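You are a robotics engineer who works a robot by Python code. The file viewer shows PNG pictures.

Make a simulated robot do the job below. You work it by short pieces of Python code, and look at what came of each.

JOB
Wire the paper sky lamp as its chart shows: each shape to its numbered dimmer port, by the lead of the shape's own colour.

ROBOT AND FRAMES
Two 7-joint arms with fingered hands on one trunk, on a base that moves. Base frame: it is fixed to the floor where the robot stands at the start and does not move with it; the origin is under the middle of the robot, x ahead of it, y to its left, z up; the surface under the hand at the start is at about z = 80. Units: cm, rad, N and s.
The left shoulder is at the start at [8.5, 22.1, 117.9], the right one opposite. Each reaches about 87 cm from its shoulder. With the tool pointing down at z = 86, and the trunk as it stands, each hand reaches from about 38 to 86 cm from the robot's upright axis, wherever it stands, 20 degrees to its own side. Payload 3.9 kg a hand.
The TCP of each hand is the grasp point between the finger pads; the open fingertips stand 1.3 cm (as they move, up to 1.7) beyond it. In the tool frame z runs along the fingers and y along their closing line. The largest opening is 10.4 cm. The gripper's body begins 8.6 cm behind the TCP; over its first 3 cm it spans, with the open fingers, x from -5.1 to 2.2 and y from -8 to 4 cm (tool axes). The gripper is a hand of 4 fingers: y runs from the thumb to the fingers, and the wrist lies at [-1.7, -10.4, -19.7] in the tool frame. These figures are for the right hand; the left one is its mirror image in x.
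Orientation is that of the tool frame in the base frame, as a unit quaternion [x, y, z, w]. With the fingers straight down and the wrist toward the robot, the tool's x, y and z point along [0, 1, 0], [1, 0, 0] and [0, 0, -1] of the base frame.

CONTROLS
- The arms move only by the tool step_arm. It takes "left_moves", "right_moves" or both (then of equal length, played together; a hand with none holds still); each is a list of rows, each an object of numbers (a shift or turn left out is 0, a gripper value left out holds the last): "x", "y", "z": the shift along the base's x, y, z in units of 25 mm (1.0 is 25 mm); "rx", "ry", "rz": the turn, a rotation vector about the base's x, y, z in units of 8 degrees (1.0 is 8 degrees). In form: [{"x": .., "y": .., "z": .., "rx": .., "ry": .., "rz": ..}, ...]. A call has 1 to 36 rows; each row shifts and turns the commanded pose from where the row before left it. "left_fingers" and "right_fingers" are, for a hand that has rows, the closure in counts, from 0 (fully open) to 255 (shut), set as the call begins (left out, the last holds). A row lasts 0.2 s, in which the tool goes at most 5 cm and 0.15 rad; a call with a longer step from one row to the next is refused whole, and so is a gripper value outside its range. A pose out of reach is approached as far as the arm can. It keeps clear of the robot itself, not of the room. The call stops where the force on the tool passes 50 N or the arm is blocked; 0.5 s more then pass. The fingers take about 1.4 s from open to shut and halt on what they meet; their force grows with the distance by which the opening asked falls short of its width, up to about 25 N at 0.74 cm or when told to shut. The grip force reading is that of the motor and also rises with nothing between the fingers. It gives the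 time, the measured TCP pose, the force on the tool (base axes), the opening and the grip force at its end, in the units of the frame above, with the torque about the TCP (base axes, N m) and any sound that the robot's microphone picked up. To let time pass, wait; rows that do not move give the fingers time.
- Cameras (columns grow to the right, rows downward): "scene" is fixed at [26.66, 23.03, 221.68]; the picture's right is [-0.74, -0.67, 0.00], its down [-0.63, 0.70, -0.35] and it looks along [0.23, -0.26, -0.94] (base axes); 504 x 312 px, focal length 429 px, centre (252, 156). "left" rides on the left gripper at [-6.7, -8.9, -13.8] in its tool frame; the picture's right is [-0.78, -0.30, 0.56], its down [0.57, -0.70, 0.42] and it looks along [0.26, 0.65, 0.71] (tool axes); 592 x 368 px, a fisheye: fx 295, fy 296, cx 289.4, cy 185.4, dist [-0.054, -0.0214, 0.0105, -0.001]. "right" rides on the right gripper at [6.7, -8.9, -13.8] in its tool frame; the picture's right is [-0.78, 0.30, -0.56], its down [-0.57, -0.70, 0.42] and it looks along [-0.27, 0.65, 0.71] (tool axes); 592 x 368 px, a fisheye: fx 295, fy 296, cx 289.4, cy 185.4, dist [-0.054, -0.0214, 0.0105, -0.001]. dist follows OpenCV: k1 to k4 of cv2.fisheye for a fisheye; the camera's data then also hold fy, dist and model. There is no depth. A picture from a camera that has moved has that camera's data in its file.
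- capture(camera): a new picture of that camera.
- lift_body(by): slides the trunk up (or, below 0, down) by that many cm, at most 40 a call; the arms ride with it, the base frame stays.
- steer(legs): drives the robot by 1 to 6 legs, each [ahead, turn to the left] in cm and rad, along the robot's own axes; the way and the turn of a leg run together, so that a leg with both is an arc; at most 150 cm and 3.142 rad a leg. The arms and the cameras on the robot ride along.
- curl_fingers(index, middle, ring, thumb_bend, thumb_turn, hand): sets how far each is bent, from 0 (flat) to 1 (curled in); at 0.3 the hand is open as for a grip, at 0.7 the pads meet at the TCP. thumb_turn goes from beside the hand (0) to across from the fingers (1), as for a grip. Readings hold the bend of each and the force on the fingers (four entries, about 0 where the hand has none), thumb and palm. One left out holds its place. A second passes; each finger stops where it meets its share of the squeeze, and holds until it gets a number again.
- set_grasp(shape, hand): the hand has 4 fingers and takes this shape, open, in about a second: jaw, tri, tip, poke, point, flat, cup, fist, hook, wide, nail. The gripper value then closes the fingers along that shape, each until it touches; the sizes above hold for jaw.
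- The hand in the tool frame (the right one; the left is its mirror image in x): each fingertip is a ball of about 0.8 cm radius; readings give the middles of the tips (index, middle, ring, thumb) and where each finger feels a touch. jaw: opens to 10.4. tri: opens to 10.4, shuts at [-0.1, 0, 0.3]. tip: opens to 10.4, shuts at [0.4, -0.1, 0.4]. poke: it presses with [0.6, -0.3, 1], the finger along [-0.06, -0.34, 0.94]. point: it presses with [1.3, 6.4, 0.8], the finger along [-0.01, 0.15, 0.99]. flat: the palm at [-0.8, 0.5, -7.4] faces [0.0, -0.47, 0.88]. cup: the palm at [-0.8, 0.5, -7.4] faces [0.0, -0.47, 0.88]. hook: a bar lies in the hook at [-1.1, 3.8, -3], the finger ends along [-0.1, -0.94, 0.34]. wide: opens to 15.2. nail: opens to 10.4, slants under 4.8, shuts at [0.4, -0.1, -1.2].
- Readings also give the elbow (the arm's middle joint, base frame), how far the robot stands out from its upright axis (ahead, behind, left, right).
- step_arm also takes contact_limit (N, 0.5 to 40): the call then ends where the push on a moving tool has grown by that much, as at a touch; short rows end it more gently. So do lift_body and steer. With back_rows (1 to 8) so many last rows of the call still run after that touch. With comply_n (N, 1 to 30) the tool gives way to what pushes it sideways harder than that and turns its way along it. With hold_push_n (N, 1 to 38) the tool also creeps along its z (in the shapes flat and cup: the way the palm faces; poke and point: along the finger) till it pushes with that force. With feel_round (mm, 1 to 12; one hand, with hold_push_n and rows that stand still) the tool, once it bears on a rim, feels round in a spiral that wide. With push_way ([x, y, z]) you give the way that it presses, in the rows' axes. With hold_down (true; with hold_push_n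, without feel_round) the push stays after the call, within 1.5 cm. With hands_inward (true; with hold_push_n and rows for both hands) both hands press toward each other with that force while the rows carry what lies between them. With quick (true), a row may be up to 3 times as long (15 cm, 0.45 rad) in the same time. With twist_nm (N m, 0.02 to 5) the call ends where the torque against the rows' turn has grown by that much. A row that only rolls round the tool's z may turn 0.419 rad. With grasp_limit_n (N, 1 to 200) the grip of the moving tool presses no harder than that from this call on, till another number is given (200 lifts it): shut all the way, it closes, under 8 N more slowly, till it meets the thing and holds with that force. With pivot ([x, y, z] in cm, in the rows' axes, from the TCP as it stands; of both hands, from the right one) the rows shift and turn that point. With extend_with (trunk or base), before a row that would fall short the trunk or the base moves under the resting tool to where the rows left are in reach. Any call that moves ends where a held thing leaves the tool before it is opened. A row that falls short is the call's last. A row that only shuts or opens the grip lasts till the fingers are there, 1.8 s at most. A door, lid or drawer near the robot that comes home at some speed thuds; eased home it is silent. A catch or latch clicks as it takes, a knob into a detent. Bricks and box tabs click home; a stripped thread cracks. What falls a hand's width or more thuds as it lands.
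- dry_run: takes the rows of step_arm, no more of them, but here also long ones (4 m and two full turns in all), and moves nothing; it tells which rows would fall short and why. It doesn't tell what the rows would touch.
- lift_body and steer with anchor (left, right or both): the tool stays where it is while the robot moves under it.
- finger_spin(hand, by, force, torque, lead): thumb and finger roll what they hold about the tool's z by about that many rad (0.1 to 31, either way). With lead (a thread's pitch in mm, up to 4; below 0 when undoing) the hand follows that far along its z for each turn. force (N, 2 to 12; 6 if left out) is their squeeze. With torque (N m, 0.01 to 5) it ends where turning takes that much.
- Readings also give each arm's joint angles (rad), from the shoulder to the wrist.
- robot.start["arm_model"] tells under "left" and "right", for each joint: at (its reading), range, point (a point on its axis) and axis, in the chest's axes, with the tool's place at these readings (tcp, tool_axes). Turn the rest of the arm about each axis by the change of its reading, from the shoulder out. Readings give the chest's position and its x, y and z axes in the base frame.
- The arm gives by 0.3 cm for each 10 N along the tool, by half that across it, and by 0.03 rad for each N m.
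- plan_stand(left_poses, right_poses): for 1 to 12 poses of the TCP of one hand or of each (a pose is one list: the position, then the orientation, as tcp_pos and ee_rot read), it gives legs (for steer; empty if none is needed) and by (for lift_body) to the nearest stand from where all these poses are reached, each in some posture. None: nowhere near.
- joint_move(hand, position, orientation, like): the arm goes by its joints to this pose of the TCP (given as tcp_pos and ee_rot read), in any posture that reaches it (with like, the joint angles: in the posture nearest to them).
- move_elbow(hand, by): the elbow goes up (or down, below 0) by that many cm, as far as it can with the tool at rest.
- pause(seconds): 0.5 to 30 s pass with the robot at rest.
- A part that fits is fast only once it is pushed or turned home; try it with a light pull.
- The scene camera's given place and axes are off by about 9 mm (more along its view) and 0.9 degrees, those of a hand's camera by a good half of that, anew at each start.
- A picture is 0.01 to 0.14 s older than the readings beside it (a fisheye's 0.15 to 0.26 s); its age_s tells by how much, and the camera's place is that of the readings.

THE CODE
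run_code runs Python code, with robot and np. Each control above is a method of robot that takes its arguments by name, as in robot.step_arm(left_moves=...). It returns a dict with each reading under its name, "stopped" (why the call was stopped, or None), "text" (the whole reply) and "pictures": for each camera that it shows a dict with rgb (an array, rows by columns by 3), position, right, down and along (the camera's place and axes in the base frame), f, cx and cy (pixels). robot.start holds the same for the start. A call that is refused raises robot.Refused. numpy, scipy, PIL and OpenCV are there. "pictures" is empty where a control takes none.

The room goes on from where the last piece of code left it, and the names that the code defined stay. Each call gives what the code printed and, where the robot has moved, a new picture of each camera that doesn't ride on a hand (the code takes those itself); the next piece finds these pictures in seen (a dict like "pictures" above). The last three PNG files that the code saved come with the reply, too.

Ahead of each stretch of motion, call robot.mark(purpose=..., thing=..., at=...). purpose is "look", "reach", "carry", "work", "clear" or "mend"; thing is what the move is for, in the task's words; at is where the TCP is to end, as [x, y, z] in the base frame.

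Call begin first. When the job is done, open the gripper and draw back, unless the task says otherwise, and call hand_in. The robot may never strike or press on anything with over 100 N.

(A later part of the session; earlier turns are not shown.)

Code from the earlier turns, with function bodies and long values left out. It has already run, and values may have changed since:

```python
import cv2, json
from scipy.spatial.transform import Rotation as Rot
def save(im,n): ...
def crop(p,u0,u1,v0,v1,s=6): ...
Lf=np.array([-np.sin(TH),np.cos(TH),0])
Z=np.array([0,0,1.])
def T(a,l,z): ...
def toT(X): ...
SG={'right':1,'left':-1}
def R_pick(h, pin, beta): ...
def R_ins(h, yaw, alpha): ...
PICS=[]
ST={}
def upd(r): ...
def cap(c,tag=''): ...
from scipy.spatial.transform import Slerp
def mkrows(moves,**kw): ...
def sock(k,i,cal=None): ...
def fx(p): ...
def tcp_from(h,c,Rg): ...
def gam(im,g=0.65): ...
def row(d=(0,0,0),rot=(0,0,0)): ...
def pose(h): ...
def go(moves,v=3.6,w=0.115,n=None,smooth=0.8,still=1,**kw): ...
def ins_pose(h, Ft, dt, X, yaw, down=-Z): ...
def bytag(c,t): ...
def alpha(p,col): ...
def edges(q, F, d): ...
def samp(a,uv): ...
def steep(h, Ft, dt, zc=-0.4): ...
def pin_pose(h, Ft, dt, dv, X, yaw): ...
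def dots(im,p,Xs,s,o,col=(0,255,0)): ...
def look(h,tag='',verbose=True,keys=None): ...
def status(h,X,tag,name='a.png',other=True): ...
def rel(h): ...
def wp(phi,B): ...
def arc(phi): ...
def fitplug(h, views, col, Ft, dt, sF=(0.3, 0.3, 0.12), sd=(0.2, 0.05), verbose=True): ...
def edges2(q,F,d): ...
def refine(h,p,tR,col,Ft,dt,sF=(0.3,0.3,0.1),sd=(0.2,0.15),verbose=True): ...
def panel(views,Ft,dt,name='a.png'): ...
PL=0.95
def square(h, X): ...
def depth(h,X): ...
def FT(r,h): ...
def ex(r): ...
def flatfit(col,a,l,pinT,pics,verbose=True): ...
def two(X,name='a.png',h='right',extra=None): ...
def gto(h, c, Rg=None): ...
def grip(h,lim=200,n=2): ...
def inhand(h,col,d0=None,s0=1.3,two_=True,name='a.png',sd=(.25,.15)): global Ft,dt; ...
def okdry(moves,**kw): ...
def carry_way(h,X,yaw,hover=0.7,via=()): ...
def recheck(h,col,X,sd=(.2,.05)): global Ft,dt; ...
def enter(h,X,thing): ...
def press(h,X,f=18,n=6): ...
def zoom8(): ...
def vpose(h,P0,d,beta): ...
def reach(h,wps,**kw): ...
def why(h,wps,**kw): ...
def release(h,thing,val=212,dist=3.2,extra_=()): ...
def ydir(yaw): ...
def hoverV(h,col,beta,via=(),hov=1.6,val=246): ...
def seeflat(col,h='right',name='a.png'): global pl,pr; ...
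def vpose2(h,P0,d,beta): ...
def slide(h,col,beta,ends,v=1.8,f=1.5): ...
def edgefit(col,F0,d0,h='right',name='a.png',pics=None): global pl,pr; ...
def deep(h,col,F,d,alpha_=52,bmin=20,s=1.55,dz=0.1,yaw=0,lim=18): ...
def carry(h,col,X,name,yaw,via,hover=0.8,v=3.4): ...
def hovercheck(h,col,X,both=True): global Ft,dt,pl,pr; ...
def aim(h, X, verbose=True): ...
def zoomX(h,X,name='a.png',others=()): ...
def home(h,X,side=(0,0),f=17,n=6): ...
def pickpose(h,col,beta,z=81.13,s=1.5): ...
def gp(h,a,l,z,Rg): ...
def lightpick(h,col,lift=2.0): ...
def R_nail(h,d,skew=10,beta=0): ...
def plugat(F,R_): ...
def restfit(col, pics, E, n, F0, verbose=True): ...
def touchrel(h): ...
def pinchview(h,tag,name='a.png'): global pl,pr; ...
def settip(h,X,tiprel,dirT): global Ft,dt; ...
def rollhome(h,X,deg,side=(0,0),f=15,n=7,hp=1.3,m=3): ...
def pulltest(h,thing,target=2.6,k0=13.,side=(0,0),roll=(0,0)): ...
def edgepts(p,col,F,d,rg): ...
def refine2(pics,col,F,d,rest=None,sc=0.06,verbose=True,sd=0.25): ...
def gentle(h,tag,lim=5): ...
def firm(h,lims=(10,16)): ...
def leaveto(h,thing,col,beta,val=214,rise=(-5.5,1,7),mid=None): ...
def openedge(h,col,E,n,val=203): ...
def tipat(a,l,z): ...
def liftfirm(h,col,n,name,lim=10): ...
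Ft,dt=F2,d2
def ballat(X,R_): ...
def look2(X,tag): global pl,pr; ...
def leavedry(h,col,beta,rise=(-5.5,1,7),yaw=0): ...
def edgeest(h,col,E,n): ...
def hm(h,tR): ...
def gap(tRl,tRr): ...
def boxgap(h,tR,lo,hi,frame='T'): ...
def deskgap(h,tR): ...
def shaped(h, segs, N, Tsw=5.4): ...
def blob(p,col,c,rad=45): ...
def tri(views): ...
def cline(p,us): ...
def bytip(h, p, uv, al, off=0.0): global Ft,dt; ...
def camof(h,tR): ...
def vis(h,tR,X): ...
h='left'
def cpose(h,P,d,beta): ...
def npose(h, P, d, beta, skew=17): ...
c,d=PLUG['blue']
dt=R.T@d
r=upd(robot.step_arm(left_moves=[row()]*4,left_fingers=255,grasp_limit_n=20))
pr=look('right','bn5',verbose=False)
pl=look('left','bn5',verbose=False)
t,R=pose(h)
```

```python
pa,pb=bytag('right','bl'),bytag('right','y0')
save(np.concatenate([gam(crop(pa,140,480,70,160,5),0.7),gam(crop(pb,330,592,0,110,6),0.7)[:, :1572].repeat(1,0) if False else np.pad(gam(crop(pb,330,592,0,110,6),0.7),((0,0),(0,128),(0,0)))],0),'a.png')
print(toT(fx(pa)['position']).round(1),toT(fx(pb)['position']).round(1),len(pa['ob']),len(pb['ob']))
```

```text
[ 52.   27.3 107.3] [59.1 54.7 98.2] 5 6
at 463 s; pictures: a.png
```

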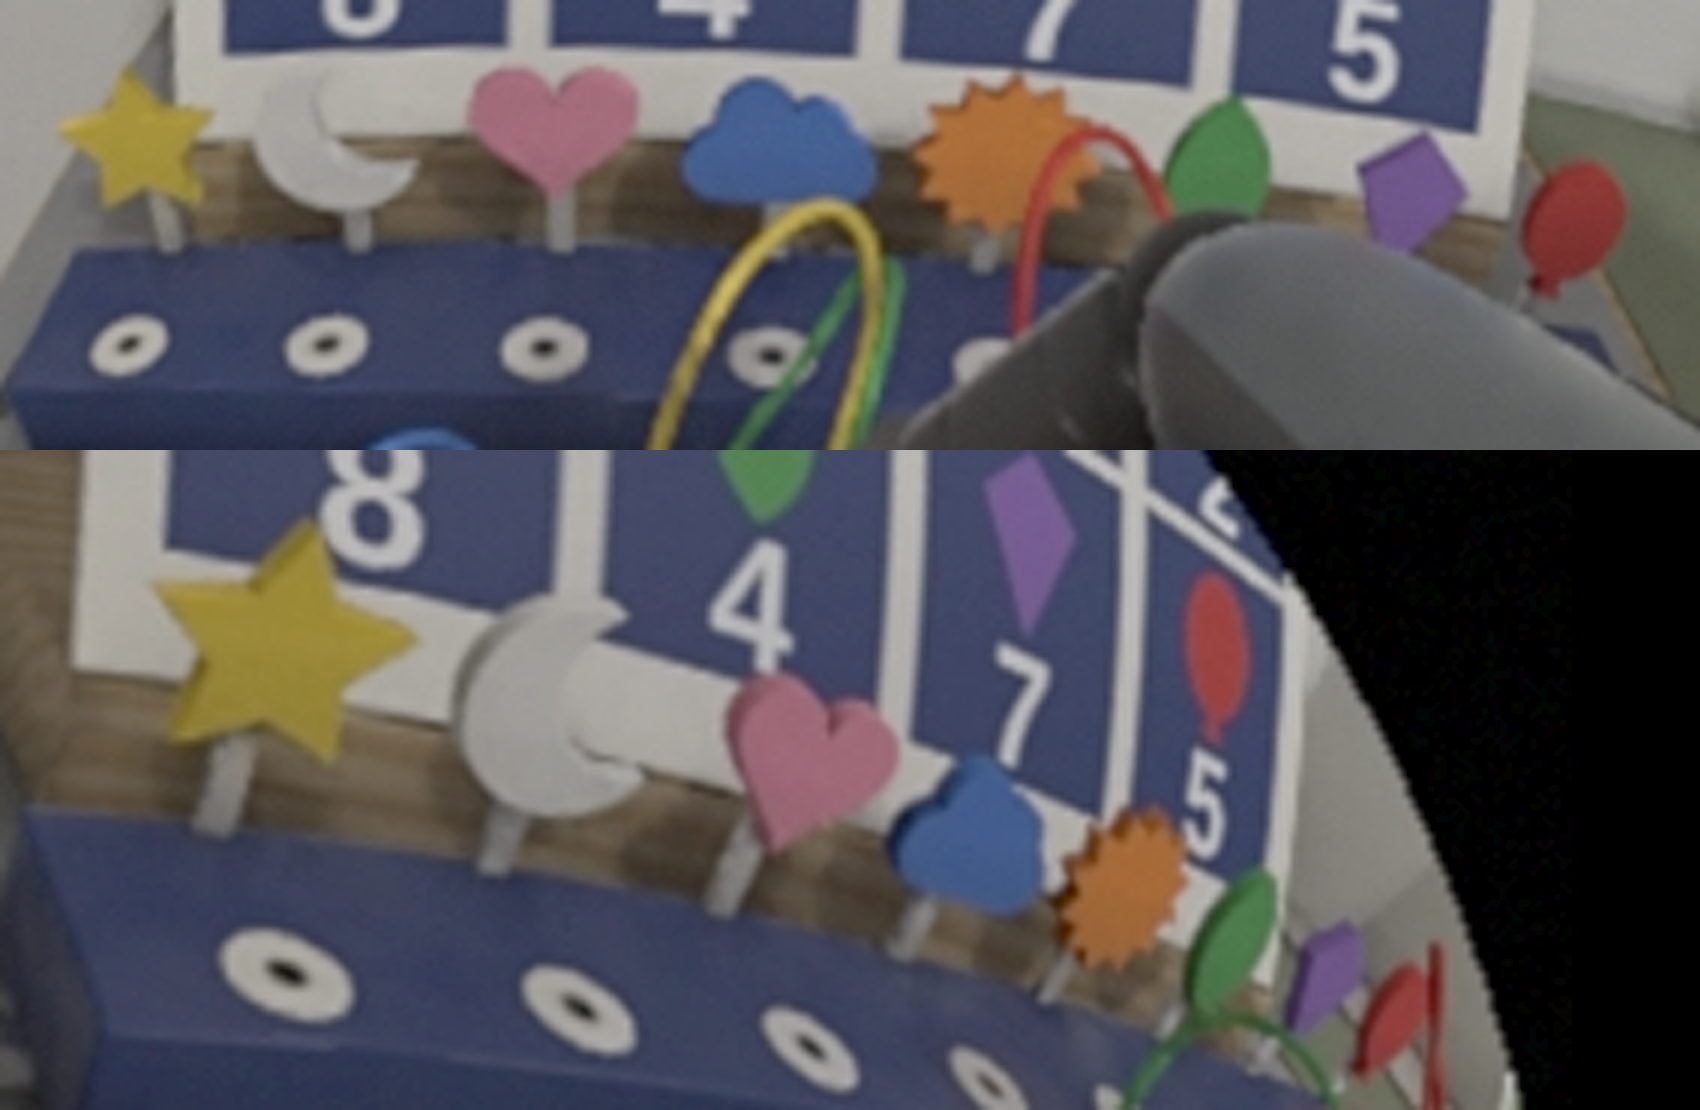

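```python
def ua(x,y): return (np.array([x,y])+.5)/5-.5+[140,70]
def ub(x,y): return (np.array([x,y-450])+.5)/6-.5+[330,0]
for nm,a_,b_ in [('star top',(128,68),(312,520)),('star left',(60,130),(155,582)),('star right',(214,112),(418,637)),('star lowR',(203,205),(333,765)),('heart tip',(555,197),(778,850)),('heart notch',(555,88),(832,712)),('stem',(563,250),(720,915)),('cloud top',(762,80),(985,762)),('sun c',(1005,158),(1125,888))]:
    X,e=tri([(pa,ua(*a_)),(pb,ub(*b_))]); print(nm,toT(X).round(2),e)
HN=np.array([[0.8,0.7,-1.2,0.75],[1.1,2.7,-2.0,0.9],[1.3,4.7,-4.0,1.1],[1.3,3.5,-8,1.4],[-1.1,-0.3,-5.6,0.9],[-1.1,0.4,-3.5,0.9],[-1.2,2.9,-3.6,1.1],[-1.1,3.5,-7.5,1.4],[-3,-0.4,-6.3,0.9],[-3.1,-0.1,-4.2,0.9],[-3.3,2.5,-3.7,1.1],[-3.6,3,-8,1.4],[0,-1.45,-1.3,0.75],[0,-3.3,-2.4,1.0],[0,-4.4,-5,1.5],[0,-3.9,-8,1.9],[-1.4,-1,-10.5,3.8],[-1.6,-5.5,-14.5,4],[-1.7,-10.4,-19.7,5.5],[6.7,-8.9,-13.8,2.0],[4,-8,-15,1.5]])
def hn(h,tR): return np.array([toT(p) for p in tR[0]+(HN[:,:3]*[SG[h],1,1])@tR[1].T])
DL=[toT(sock('D',i)) for i in range(8)]
def lampclear(h,tR,ports=range(8)):
    P=hn(h,tR); best=(9,0,0)
    for i in ports:
        a,l,_=DL[i]
        for r_,zt in ((0.55,85.0),(0.3,85.9)):
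            D=np.hypot(np.maximum(np.hypot(P[:,0]-a,P[:,1]-l)-r_,0),np.maximum(P[:,2]-zt,0))-HN[:,3]
            if D.min()<best[0]: best=(round(float(D.min()),1),i+1,int(D.argmin()))
    D=np.hypot(np.maximum(81.6-P[:,0],0),np.maximum(P[:,2]-89.3,0))-HN[:,3]
    return 'plugs',best,'shapes',(round(float(D.min()),1),int(D.argmin())),'cam',P[19].round(1).tolist()
def NR(h,yaw,pitch,skew=19):
    s_=np.radians(skew); e=np.array([SG[h]*np.sin(s_),np.cos(s_),0]); return R_ins(h,yaw,pitch)@np.c_[np.cross(e,Z),e,Z].T
XB=sock('L',3); t,R=pose(h); cm=np.array([-0.4,-0.37,-1.1])
for yaw in (-35,-20,0,15):
  for pitch in (50,56,62,68):
    Rn=NR(h,yaw,pitch); S=(XB+1.5*Z-Rn@cm,Rn)
    print(yaw,pitch,lampclear(h,S,range(1,8)),reach(h,[(T(60,38,95),Slerp([0,1],Rot.from_matrix([R,Rn]))(0.6).as_matrix()),(S[0]+6*Z,Rn),S]))
```

```text
star top [82.84 42.85 89.47] [[-0.1, -0.4], [0.1, 0.6]]
star left [82.59 45.17 87.93] [[-0.2, -0.9], [0.2, 1.3]]
star right [82.66 40.59 87.91] [[0.1, 0.4], [-0.1, -0.6]]
star lowR [82.51 41.4  85.13] [[-0.0, -0.2], [0.0, 0.2]]
heart tip [82.15 31.73 85.48] [[0.0, 0.1], [-0.0, -0.1]]
heart notch [82.46 31.64 88.63] [[-0.1, -0.4], [0.0, 0.4]]
stem [82.84 31.69 83.23] [[0.0, 0.1], [-0.0, -0.1]]
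cloud top [82.8  26.67 88.73] [[0.0, 0.0], [-0.0, -0.0]]
sun c [82.26 20.59 87.28] [[-0.0, -0.4], [0.0, 0.4]]
-35 50 ('plugs', (2.4, 4, 3), 'shapes', (1.1, 13), 'cam', [69.8, 39.9, 86.2]) True
-35 56 ('plugs', (1.8, 4, 3), 'shapes', (1.2, 13), 'cam', [69.7, 39.9, 84.6]) True
-35 62 ('plugs', (1.1, 2, 16), 'shapes', (1.2, 13), 'cam', [69.8, 39.9, 82.9]) True
-35 68 ('plugs', (0.2, 2, 16), 'shapes', (1.2, 13), 'cam', [70.0, 39.7, 81.4]) True
-20 50 ('plugs', (2.3, 2, 15), 'shapes', (1.3, 10), 'cam', [66.5, 37.1, 86.2]) True
-20 56 ('plugs', (1.6, 2, 15), 'shapes', (1.7, 12), 'cam', [66.5, 37.1, 84.6]) True
-20 62 ('plugs', (0.9, 3, 16), 'shapes', (1.7, 12), 'cam', [66.6, 37.0, 82.9]) True
-20 68 ('plugs', (0.1, 3, 16), 'shapes', (1.7, 12), 'cam', [66.8, 37.0, 81.4]) True
0 50 ('plugs', (1.4, 3, 15), 'shapes', (0.8, 10), 'cam', [63.6, 32.2, 86.2]) True
0 56 ('plugs', (0.7, 3, 15), 'shapes', (1.3, 10), 'cam', [63.5, 32.2, 84.6]) True
0 62 ('plugs', (0.1, 3, 15), 'shapes', (1.9, 10), 'cam', [63.6, 32.2, 82.9]) True
0 68 ('plugs', (-0.5, 3, 15), 'shapes', (2.0, 0), 'cam', [63.9, 32.2, 81.4]) True
15 50 ('plugs', (1.0, 3, 15), 'shapes', (0.4, 10), 'cam', [62.5, 28.0, 86.2]) True
15 56 ('plugs', (0.3, 3, 15), 'shapes', (1.0, 10), 'cam', [62.5, 28.0, 84.6]) False
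15 62 ('plugs', (-0.4, 3, 15), 'shapes', (1.5, 10), 'cam', [62.6, 28.0, 82.9]) False
15 68 ('plugs', (-1.0, 3, 15), 'shapes', (1.7, 1), 'cam', [62.8, 28.1, 81.4]) False
at 463 s; pictures: scene
```

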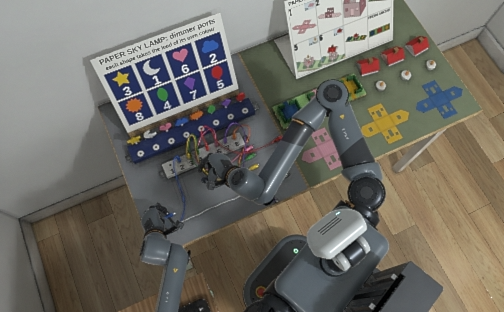

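```python
t,R=pose(h); settip(h,t,toT(R@(Ft+PL*dt)),(0.0,-0.997,0.07)); rel(h)
Rh=NR(h,-22,57); Hh=tipat(*toT(XB+5.0*Z)); S_=Slerp([0,1],Rot.from_matrix([R,Rh])); print(toT(Rh@dt).round(2))
wayL=[(t+T(2,-0.5,6),S_(0.12).as_matrix()),(T(65,36,97),S_(0.7).as_matrix()),(Hh[0]+T(-3,1.5,4),Rh),Hh]
tr,Rr_=pose('right'); O=tcp_from('right',T(70,1,96),R_pick('right',Lf,40)); wayR=[(T(66,12,97),Slerp([0,1],Rot.from_matrix([Rr_,O[1]]))(0.6).as_matrix()),O]
print(why('left',wayL),why('right',wayR),gap(Hh,O),lampclear(h,Hh))
aL=mkrows({'left':wayL},v=3.0,smooth=0.6)['left_moves']; aR=mkrows({'right':wayR},v=3.0,smooth=0.6)['right_moves']; n=len(aL)+2
kw=dict(left_moves=aL+[row()]*2,right_moves=aR+[row()]*(n-len(aR)))
if 'every row is in reach' in robot.dry_run(**kw)['text']:
    robot.mark(purpose='carry',thing='blue lead plug to the cloud socket',at=Hh[0].round(1).tolist())
    r=upd(robot.step_arm(**kw)); print(ex(r),FT(r,h)); touchrel(h)
    pr=look('right','bL',verbose=False); pl=look('left','bL',verbose=False); print(len(pr['ob']),len(pl['ob']))
    t,R=pose(h); panel([(pl,(t,R)),(pr,(t,R))],Ft,dt); print(depth(h,XB))
    save(np.concatenate([gam(crop(pr,0,592,0,368,2),0.6),gam(crop(pl,0,592,0,368,2),0.6)],0),'b.png')
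```

```text
pinch behind front 1.67, axis offset along closing -0.13, outward -0.03, angle to closing -0.1, alpha 70.1
[-0.19  0.13 -0.97]
(23, 'every row is in reach') (10, 'every row is in reach') (np.float64(19.3), 2, 0) ('plugs', (3.8, 1, 19), 'shapes', (1.6, 12), 'cam', [67.4, 37.0, 90.3])
['the right forearm leant on something, up to 34 N', 'stops so far: 1', 'stopped in row 8 (right hand): the arm was blocked (forearm on something outside); the commanded pose is now the measured one'] ('F', [-1.4, -0.5, 0.7], 'mean', None)
touch outward [0.35 0.46] gap 2.30 [8.1, 0.0, 0.0, 0.0, 8.4, 0.1]
4 5
[-21.71  11.68   8.27]
at 466 s; pictures: scene, a.png, b.png
```

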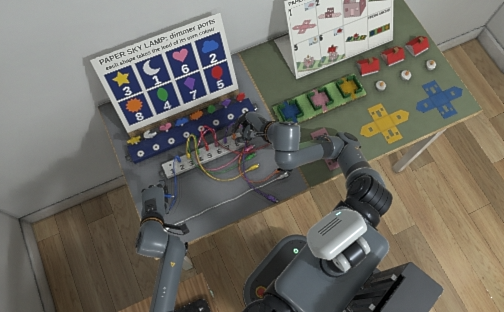

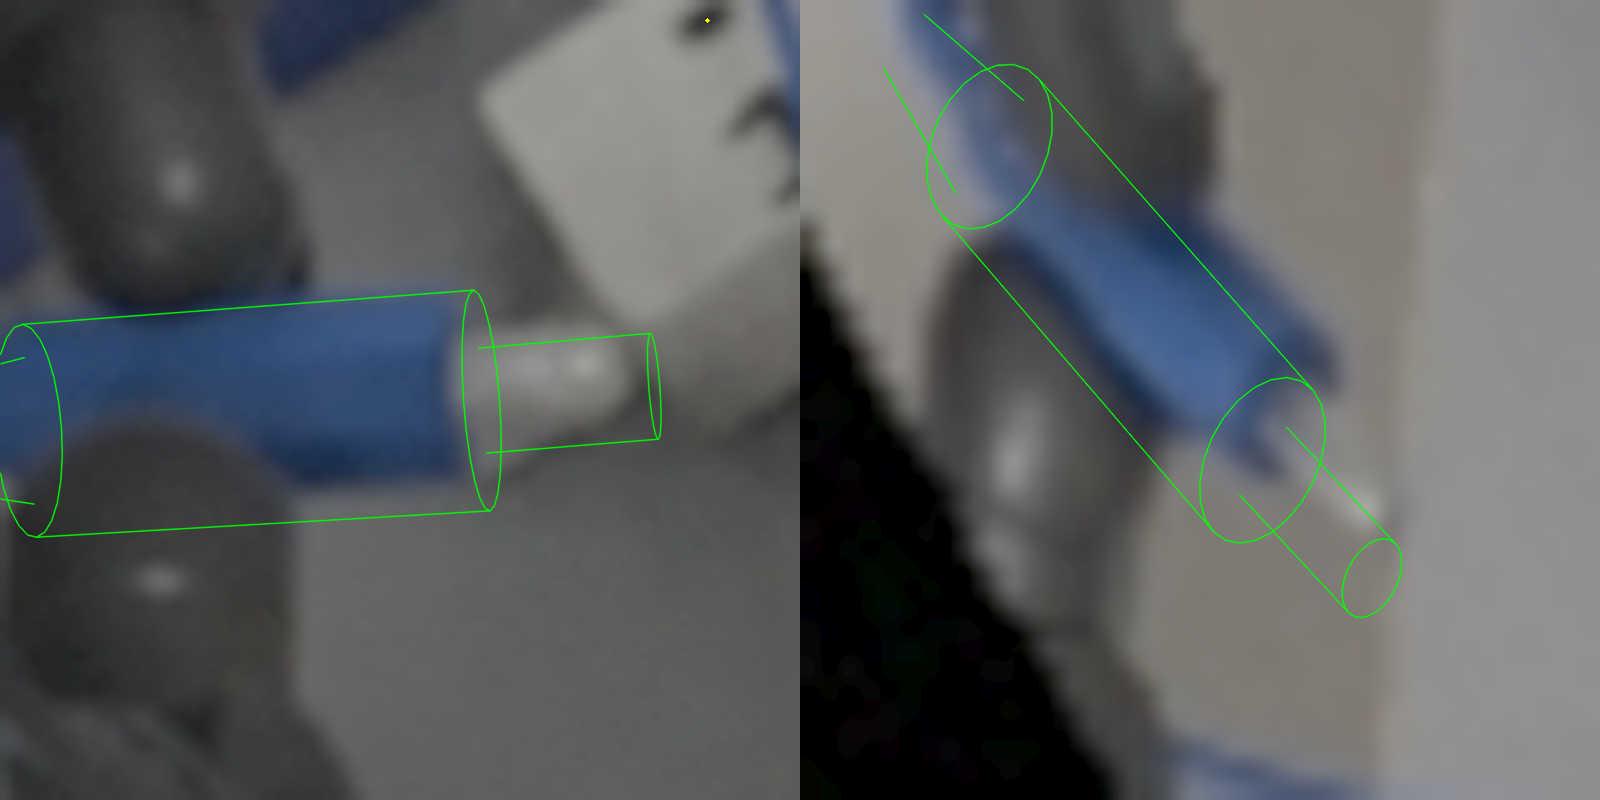

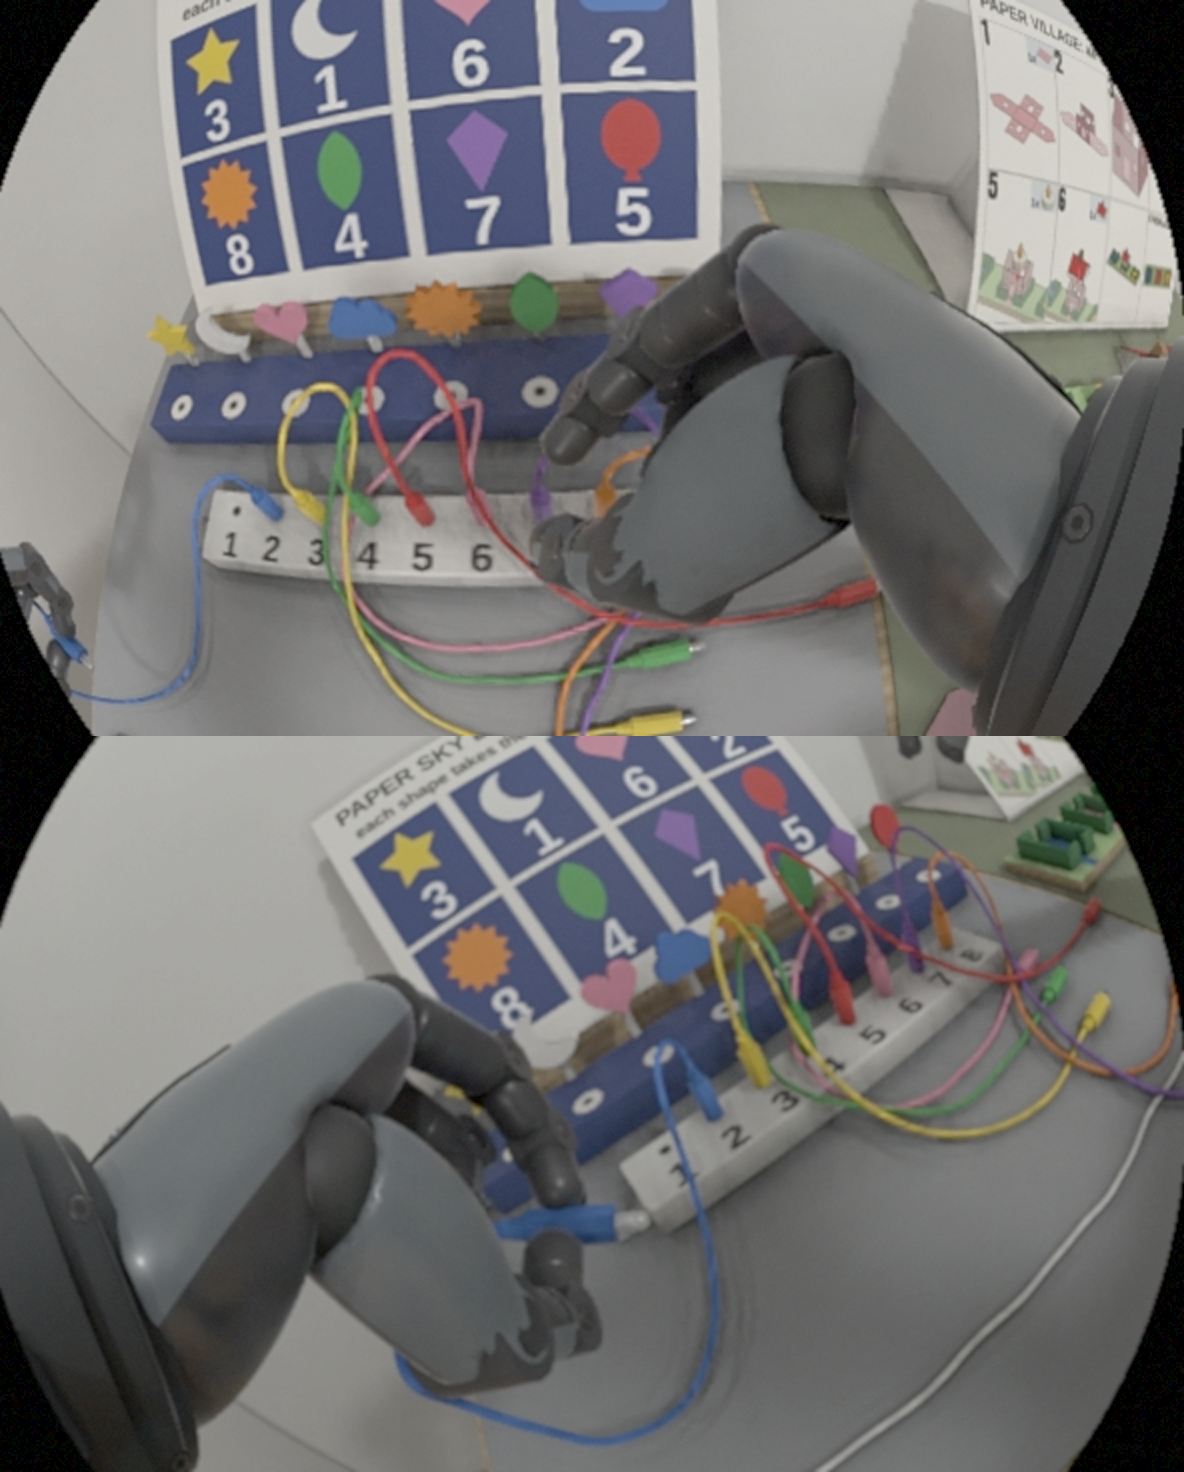

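```python
print(r['text'])
print(toT(np.array(r['right_elbow'])))
ps=cap('scene','s'); p_old=[p for p in PICS if p['cam']=='scene'][-3]
save(np.concatenate([gam(crop(ps,240,440,60,230,5),0.8),gam(crop(p_old,240,440,60,230,5),0.8)],1),'a.png')
```

```text
time_s: 465.3
left_tcp_pos: [70.22, 13.76, 91.27]
left_ee_rot: [0.863, 0.47, 0.006, 0.188]
left_wrist_force: [-1.5, 0.1, 0.7]
left_wrist_torque: [-0.01, 0.0, 0.02]
left_gripper_width: 0.35
left_grip_force: 8.4
left_shape: nail
left_bend: [0.75, 1.0, 1.0, 0.5, 1.0]
left_finger forces: [8.1, 0.0, 0.0, 0.0, 8.4, 0.1]
left_fingertips: [[-0.8, 0.7, -1.12], [1.09, -0.23, -5.7], [3.06, -0.37, -6.42], [0.0, -1.45, -1.28]]
left_touch: [[-0.41, 0.12, -0.85], -, -, [-0.2, -0.71, -0.76]]
left_joint angles: [0.702, 1.524, -0.75, 2.318, 1.112, -0.548, 0.707]
left_elbow: [33.03, 49.44, 105.95]
right_tcp_pos: [65.43, -14.32, 96.83]
right_ee_rot: [0.875, 0.365, 0.26, -0.181]
right_wrist_force: [0.1, -0.1, -0.1]
right_wrist_torque: [0.0, 0.02, -0.01]
right_gripper_width: 1.48
right_grip_force: 0.1
right_shape: tip
right_bend: [0.64, 0.93, 0.95, 0.64, 1.0]
right_finger forces: [0.0, 0.1, 0.0, 0.1, 0.1, 0.0]
right_fingertips: [[0.77, 1.49, 0.56], [-1.11, -0.39, -4.6], [-2.97, -0.68, -5.44], [0.01, -1.73, 0.25]]
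right_joint angles: [0.499, 0.665, -0.318, 2.51, 0.471, -1.962, 1.854]
right_elbow: [38.68, -38.2, 86.51]
left joints allow a turn about the tool's z of: [0.175, -2.269]
right joints allow a turn about the tool's z of: [0.873, -0.524]
the right forearm leant on something, up to 34 N
trunk travel left (down, up): [-50.4, 43.6]
robot x, y, heading: [15.38, -0.3, -0.007]
stands out: [59.1, 23.5, 56.7, 45.5]
chest position: [15.08, 0.05, 105.13]
chest axes: [[1.0, -0.0019, 0.0006], [0.0019, 1.0, -0.0014], [-0.0006, 0.0014, 1.0]]
stops so far: 1
stopped in row 8 (right hand): the arm was blocked (forearm on something outside); the commanded pose is now the measured one
[ 50.60239737 -19.86906592  86.51      ]
at 466 s; pictures: a.png
```

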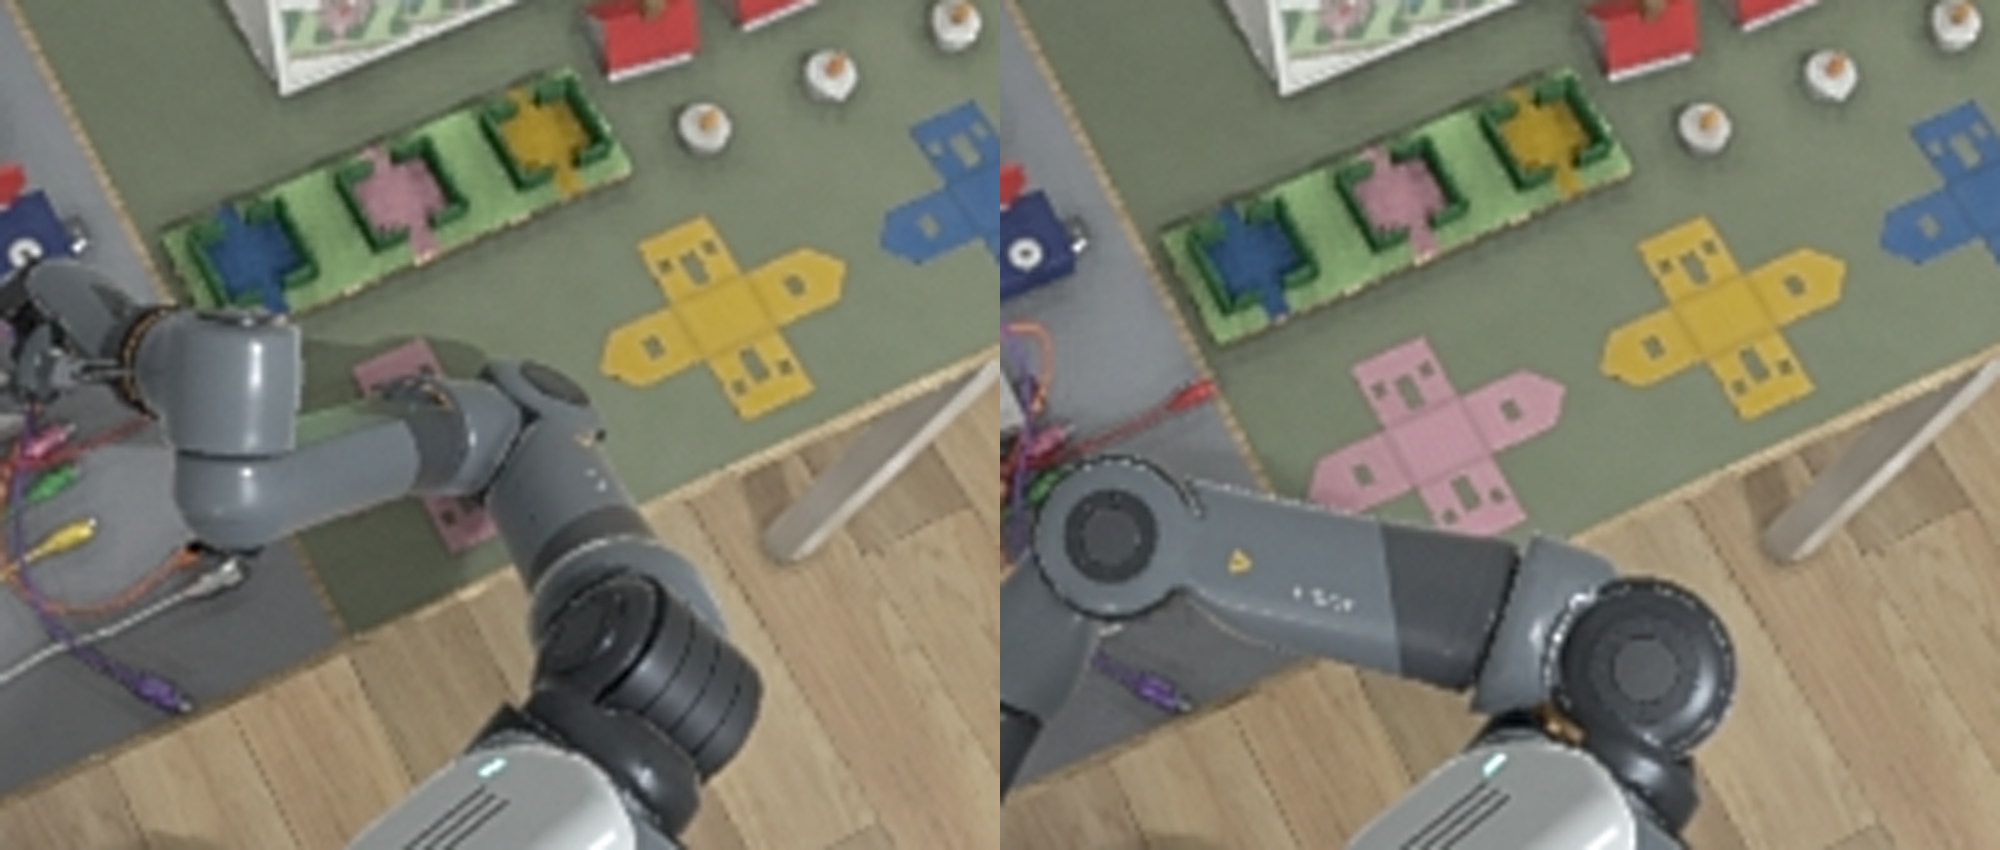

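```python
robot.mark(purpose='mend',thing='right elbow off the table: raise the trunk',at=(pose('right')[0]+14*Z).round(1).tolist())
r=upd(robot.lift_body(by=14,anchor='left')); print(ex(r),r['chest position'],r['right_elbow'],r['left_elbow'],toT(np.array(r['left_tcp_pos'])).round(1)); touchrel(h)
ps=cap('scene','s'); save(np.concatenate([gam(crop(ps,240,440,60,230,5),0.8),gam(crop(p_old,240,440,60,230,5),0.8)],1),'a.png')
```

```text
['the right forearm leant on something, up to 9 N', 'stops so far: 1'] [15.13, 0.0, 118.79] [38.84, -37.81, 100.55] [32.65, 48.56, 111.02] [59.2 40.2 91.2]
touch outward [0.51 0.4 ] gap 2.30 [8.0, 0.1, 0.0, 0.0, 8.3, 0.0]
at 468 s; pictures: scene, a.png
```

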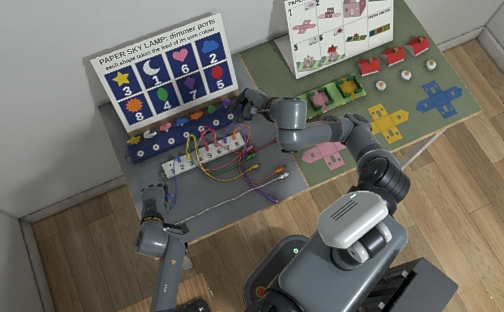

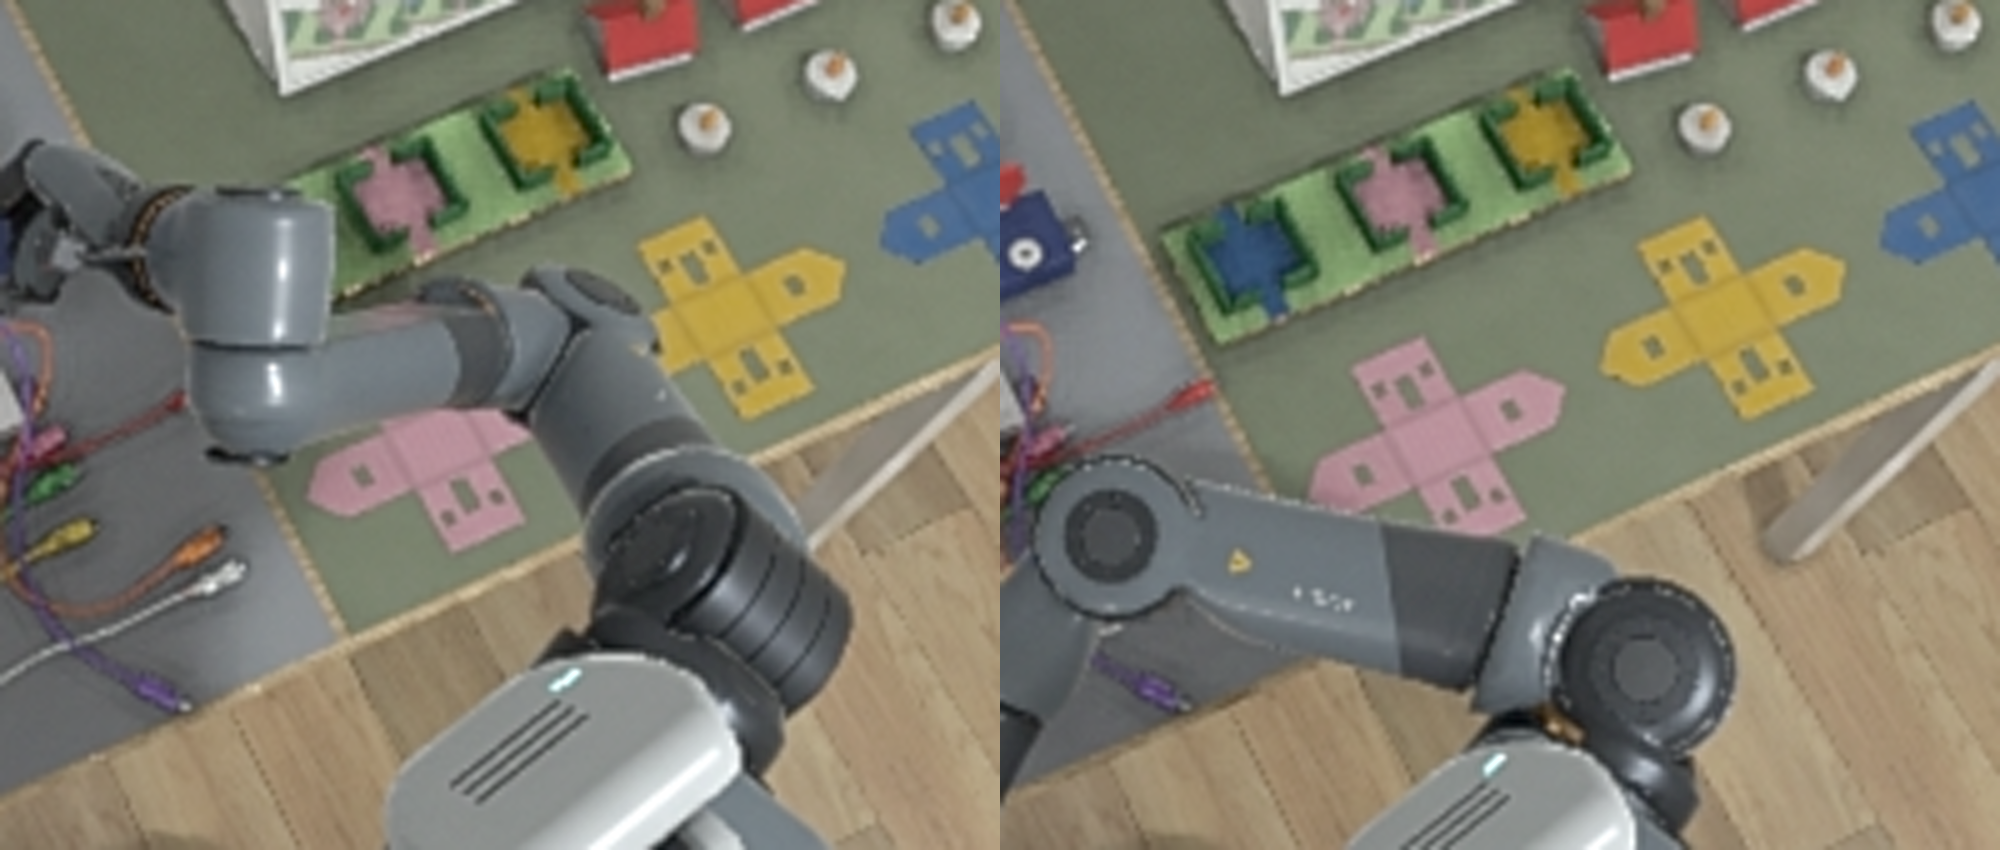

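```python
t,R=pose(h); inhand(h,'blue',two_=False,sd=(.08,.04),name='b.png') if False else None
Rh=NR(h,-22,57); Hh=tipat(*toT(XB+5.0*Z)); S_=Slerp([0,1],Rot.from_matrix([R,Rh]))
wayL=[(T(65,36,97),S_(0.6).as_matrix()),(Hh[0]+T(-3,1.5,4),Rh),Hh]
O=tcp_from('right',T(70,0,96),R_pick('right',Lf,42)); wayR=[O]
print(why('left',wayL),why('right',wayR),gap(Hh,O))
aL=mkrows({'left':wayL},v=3.0,smooth=0.6)['left_moves']; aR=mkrows({'right':wayR},v=2.2,smooth=0.6)['right_moves']; n=len(aL)+2
kw=dict(left_moves=aL+[row()]*2,right_moves=aR+[row()]*(n-len(aR)))
if 'every row is in reach' in robot.dry_run(**kw)['text']:
    robot.mark(purpose='carry',thing='blue lead plug to the cloud socket',at=Hh[0].round(1).tolist())
    r=upd(robot.step_arm(**kw)); print(ex(r),FT(r,h),r['right_elbow'],r['left_elbow']); touchrel(h)
    pr=look('right','bL',verbose=False); pl=look('left','bL',verbose=False); print(len(pr['ob']),len(pl['ob']))
    t,R=pose(h); panel([(pl,(t,R)),(pr,(t,R))],Ft,dt); print(depth(h,XB))
    save(np.concatenate([gam(crop(pr,0,592,0,368,2),0.6),gam(crop(pl,0,592,0,368,2),0.6)],0),'b.png')
```

```text
(18, 'every row is in reach') (8, 'every row is in reach') (np.float64(20.2), 2, 0)
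['stops so far: 1'] ('F', [-0.3, 0.6, -0.4], 'mean', [-0.0, 0.2, -0.5]) [20.3, -32.25, 91.9] [51.69, 27.83, 113.66]
touch outward [0.49 0.4 ] gap 2.23 [9.3, 0.0, 0.1, 0.0, 9.2, 0.1]
6 3
[ 0.15 -0.1   5.09]
at 472 s; pictures: scene, a.png, b.png
```

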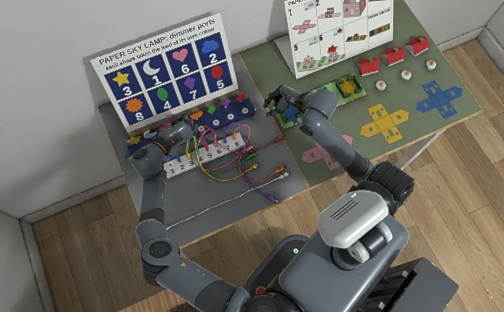

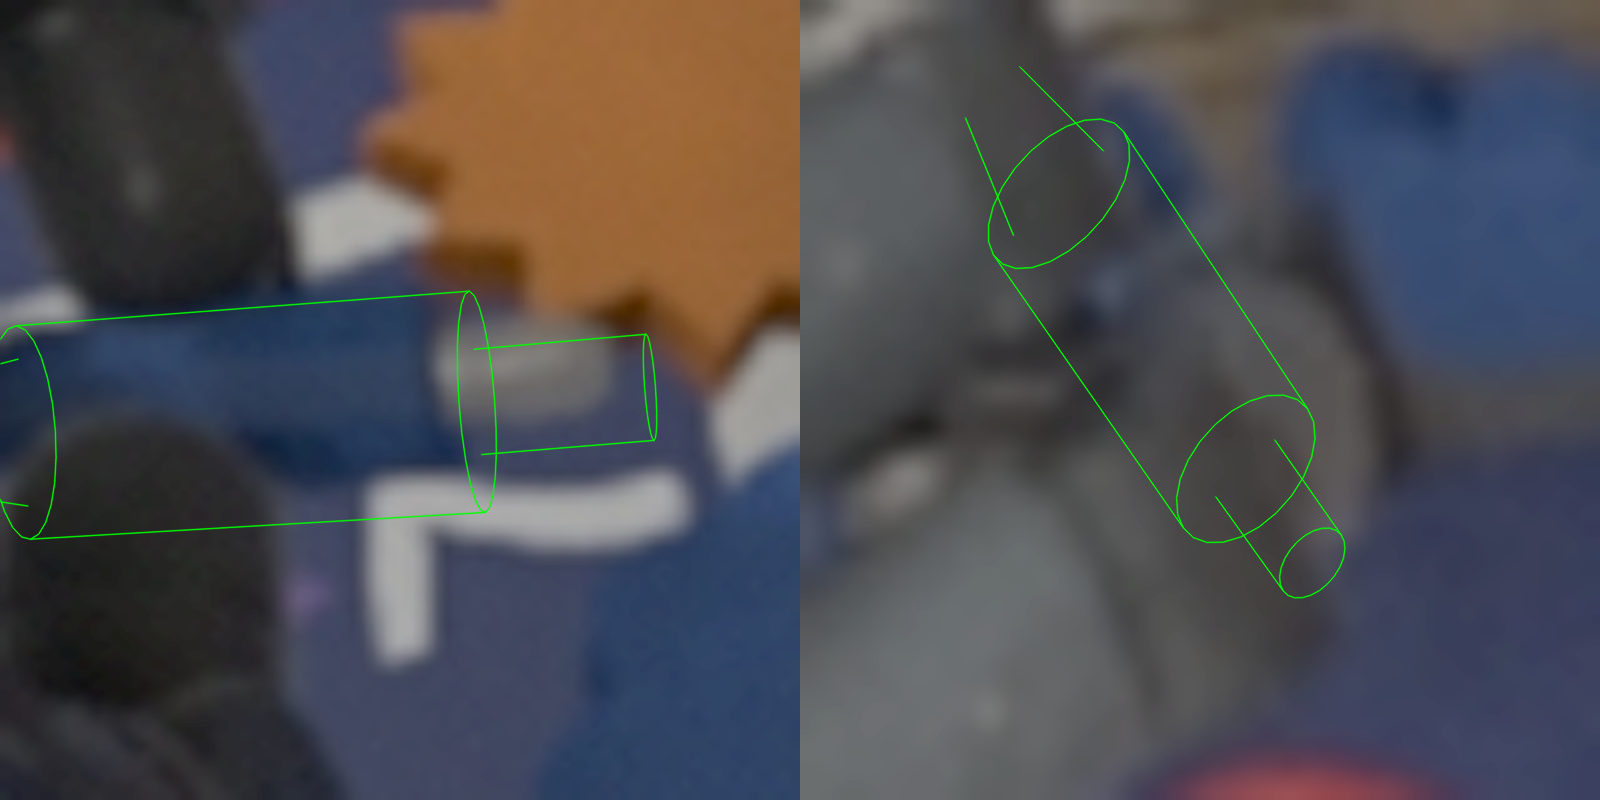

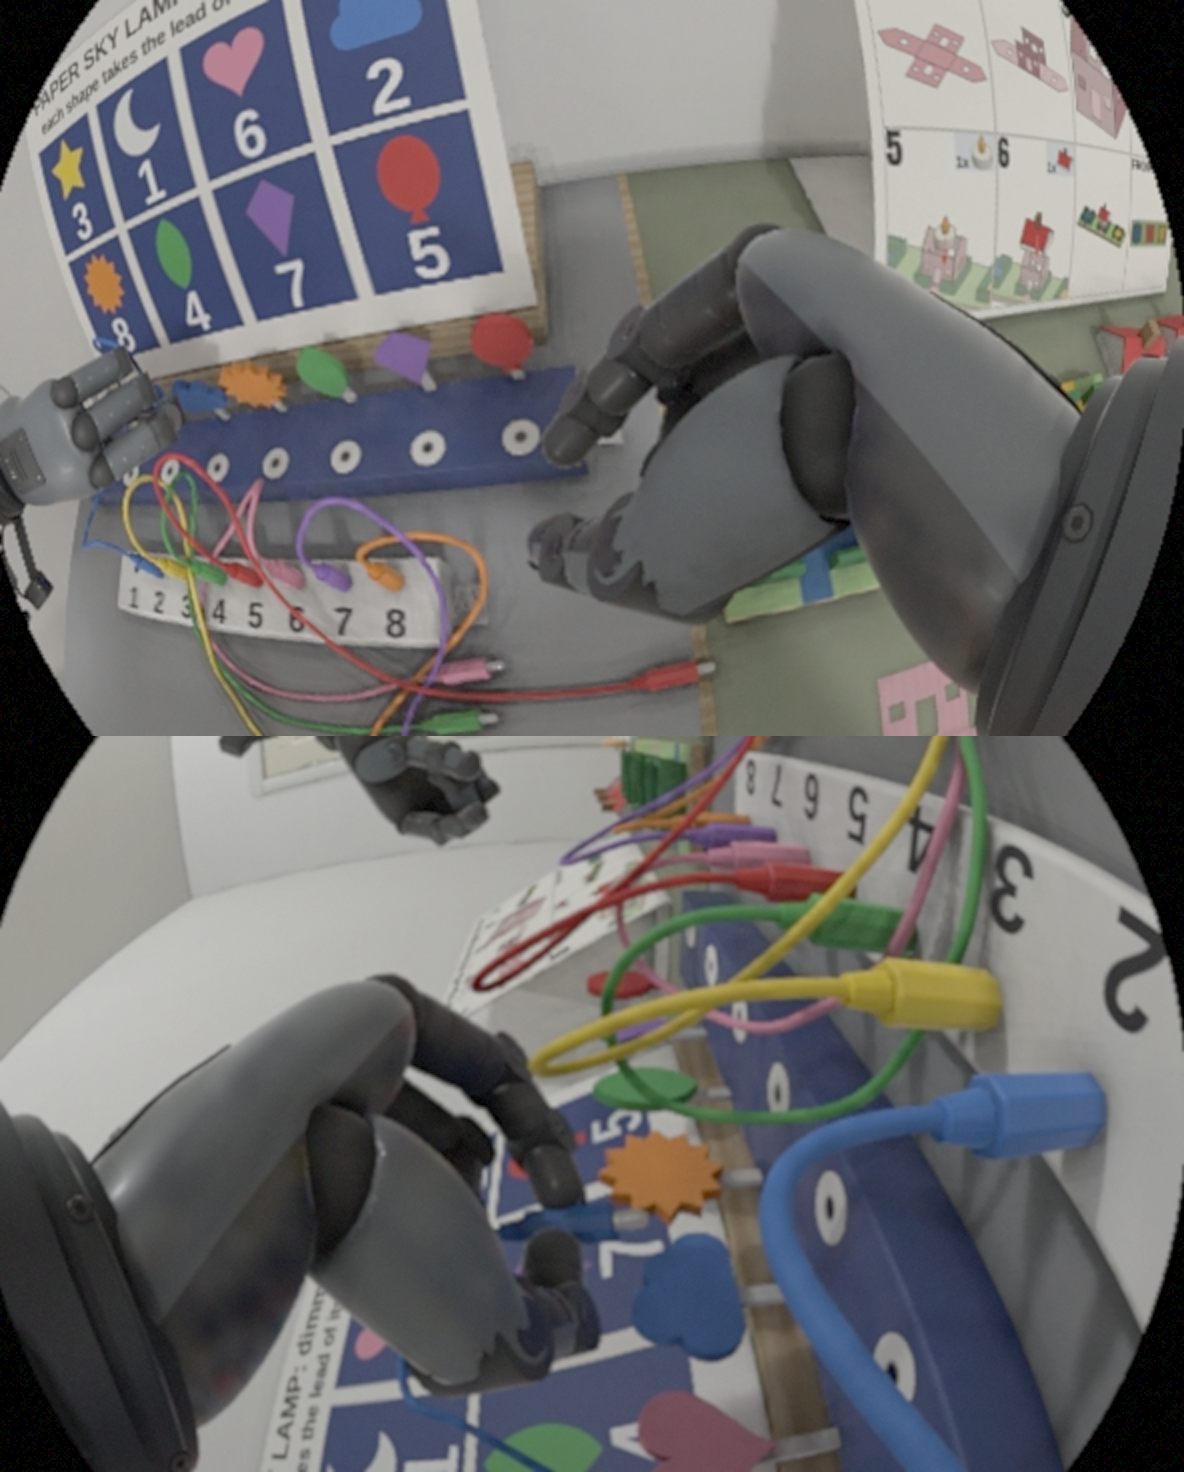

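```python
L4=[bytag('left','bn3'),bytag('left','bn5'),[p for p in PICS if p['cam']=='left' and p['tag']=='bL'][0],pl]
ims=[]
for p in L4:
    im=gam(crop(p,246,334,220,270,11),0.55).copy()
    for x in range(0,88*11,110): cv2.line(im,(x,0),(x,549),(0,255,255),1)
    for y in range(0,550,110): cv2.line(im,(0,y),(967,y),(0,255,255),1)
    ims.append(im)
save(np.concatenate([np.concatenate(ims[:2],1),np.concatenate(ims[2:],1)],0),'a.png')
```

```text
at 472 s; pictures: a.png
```

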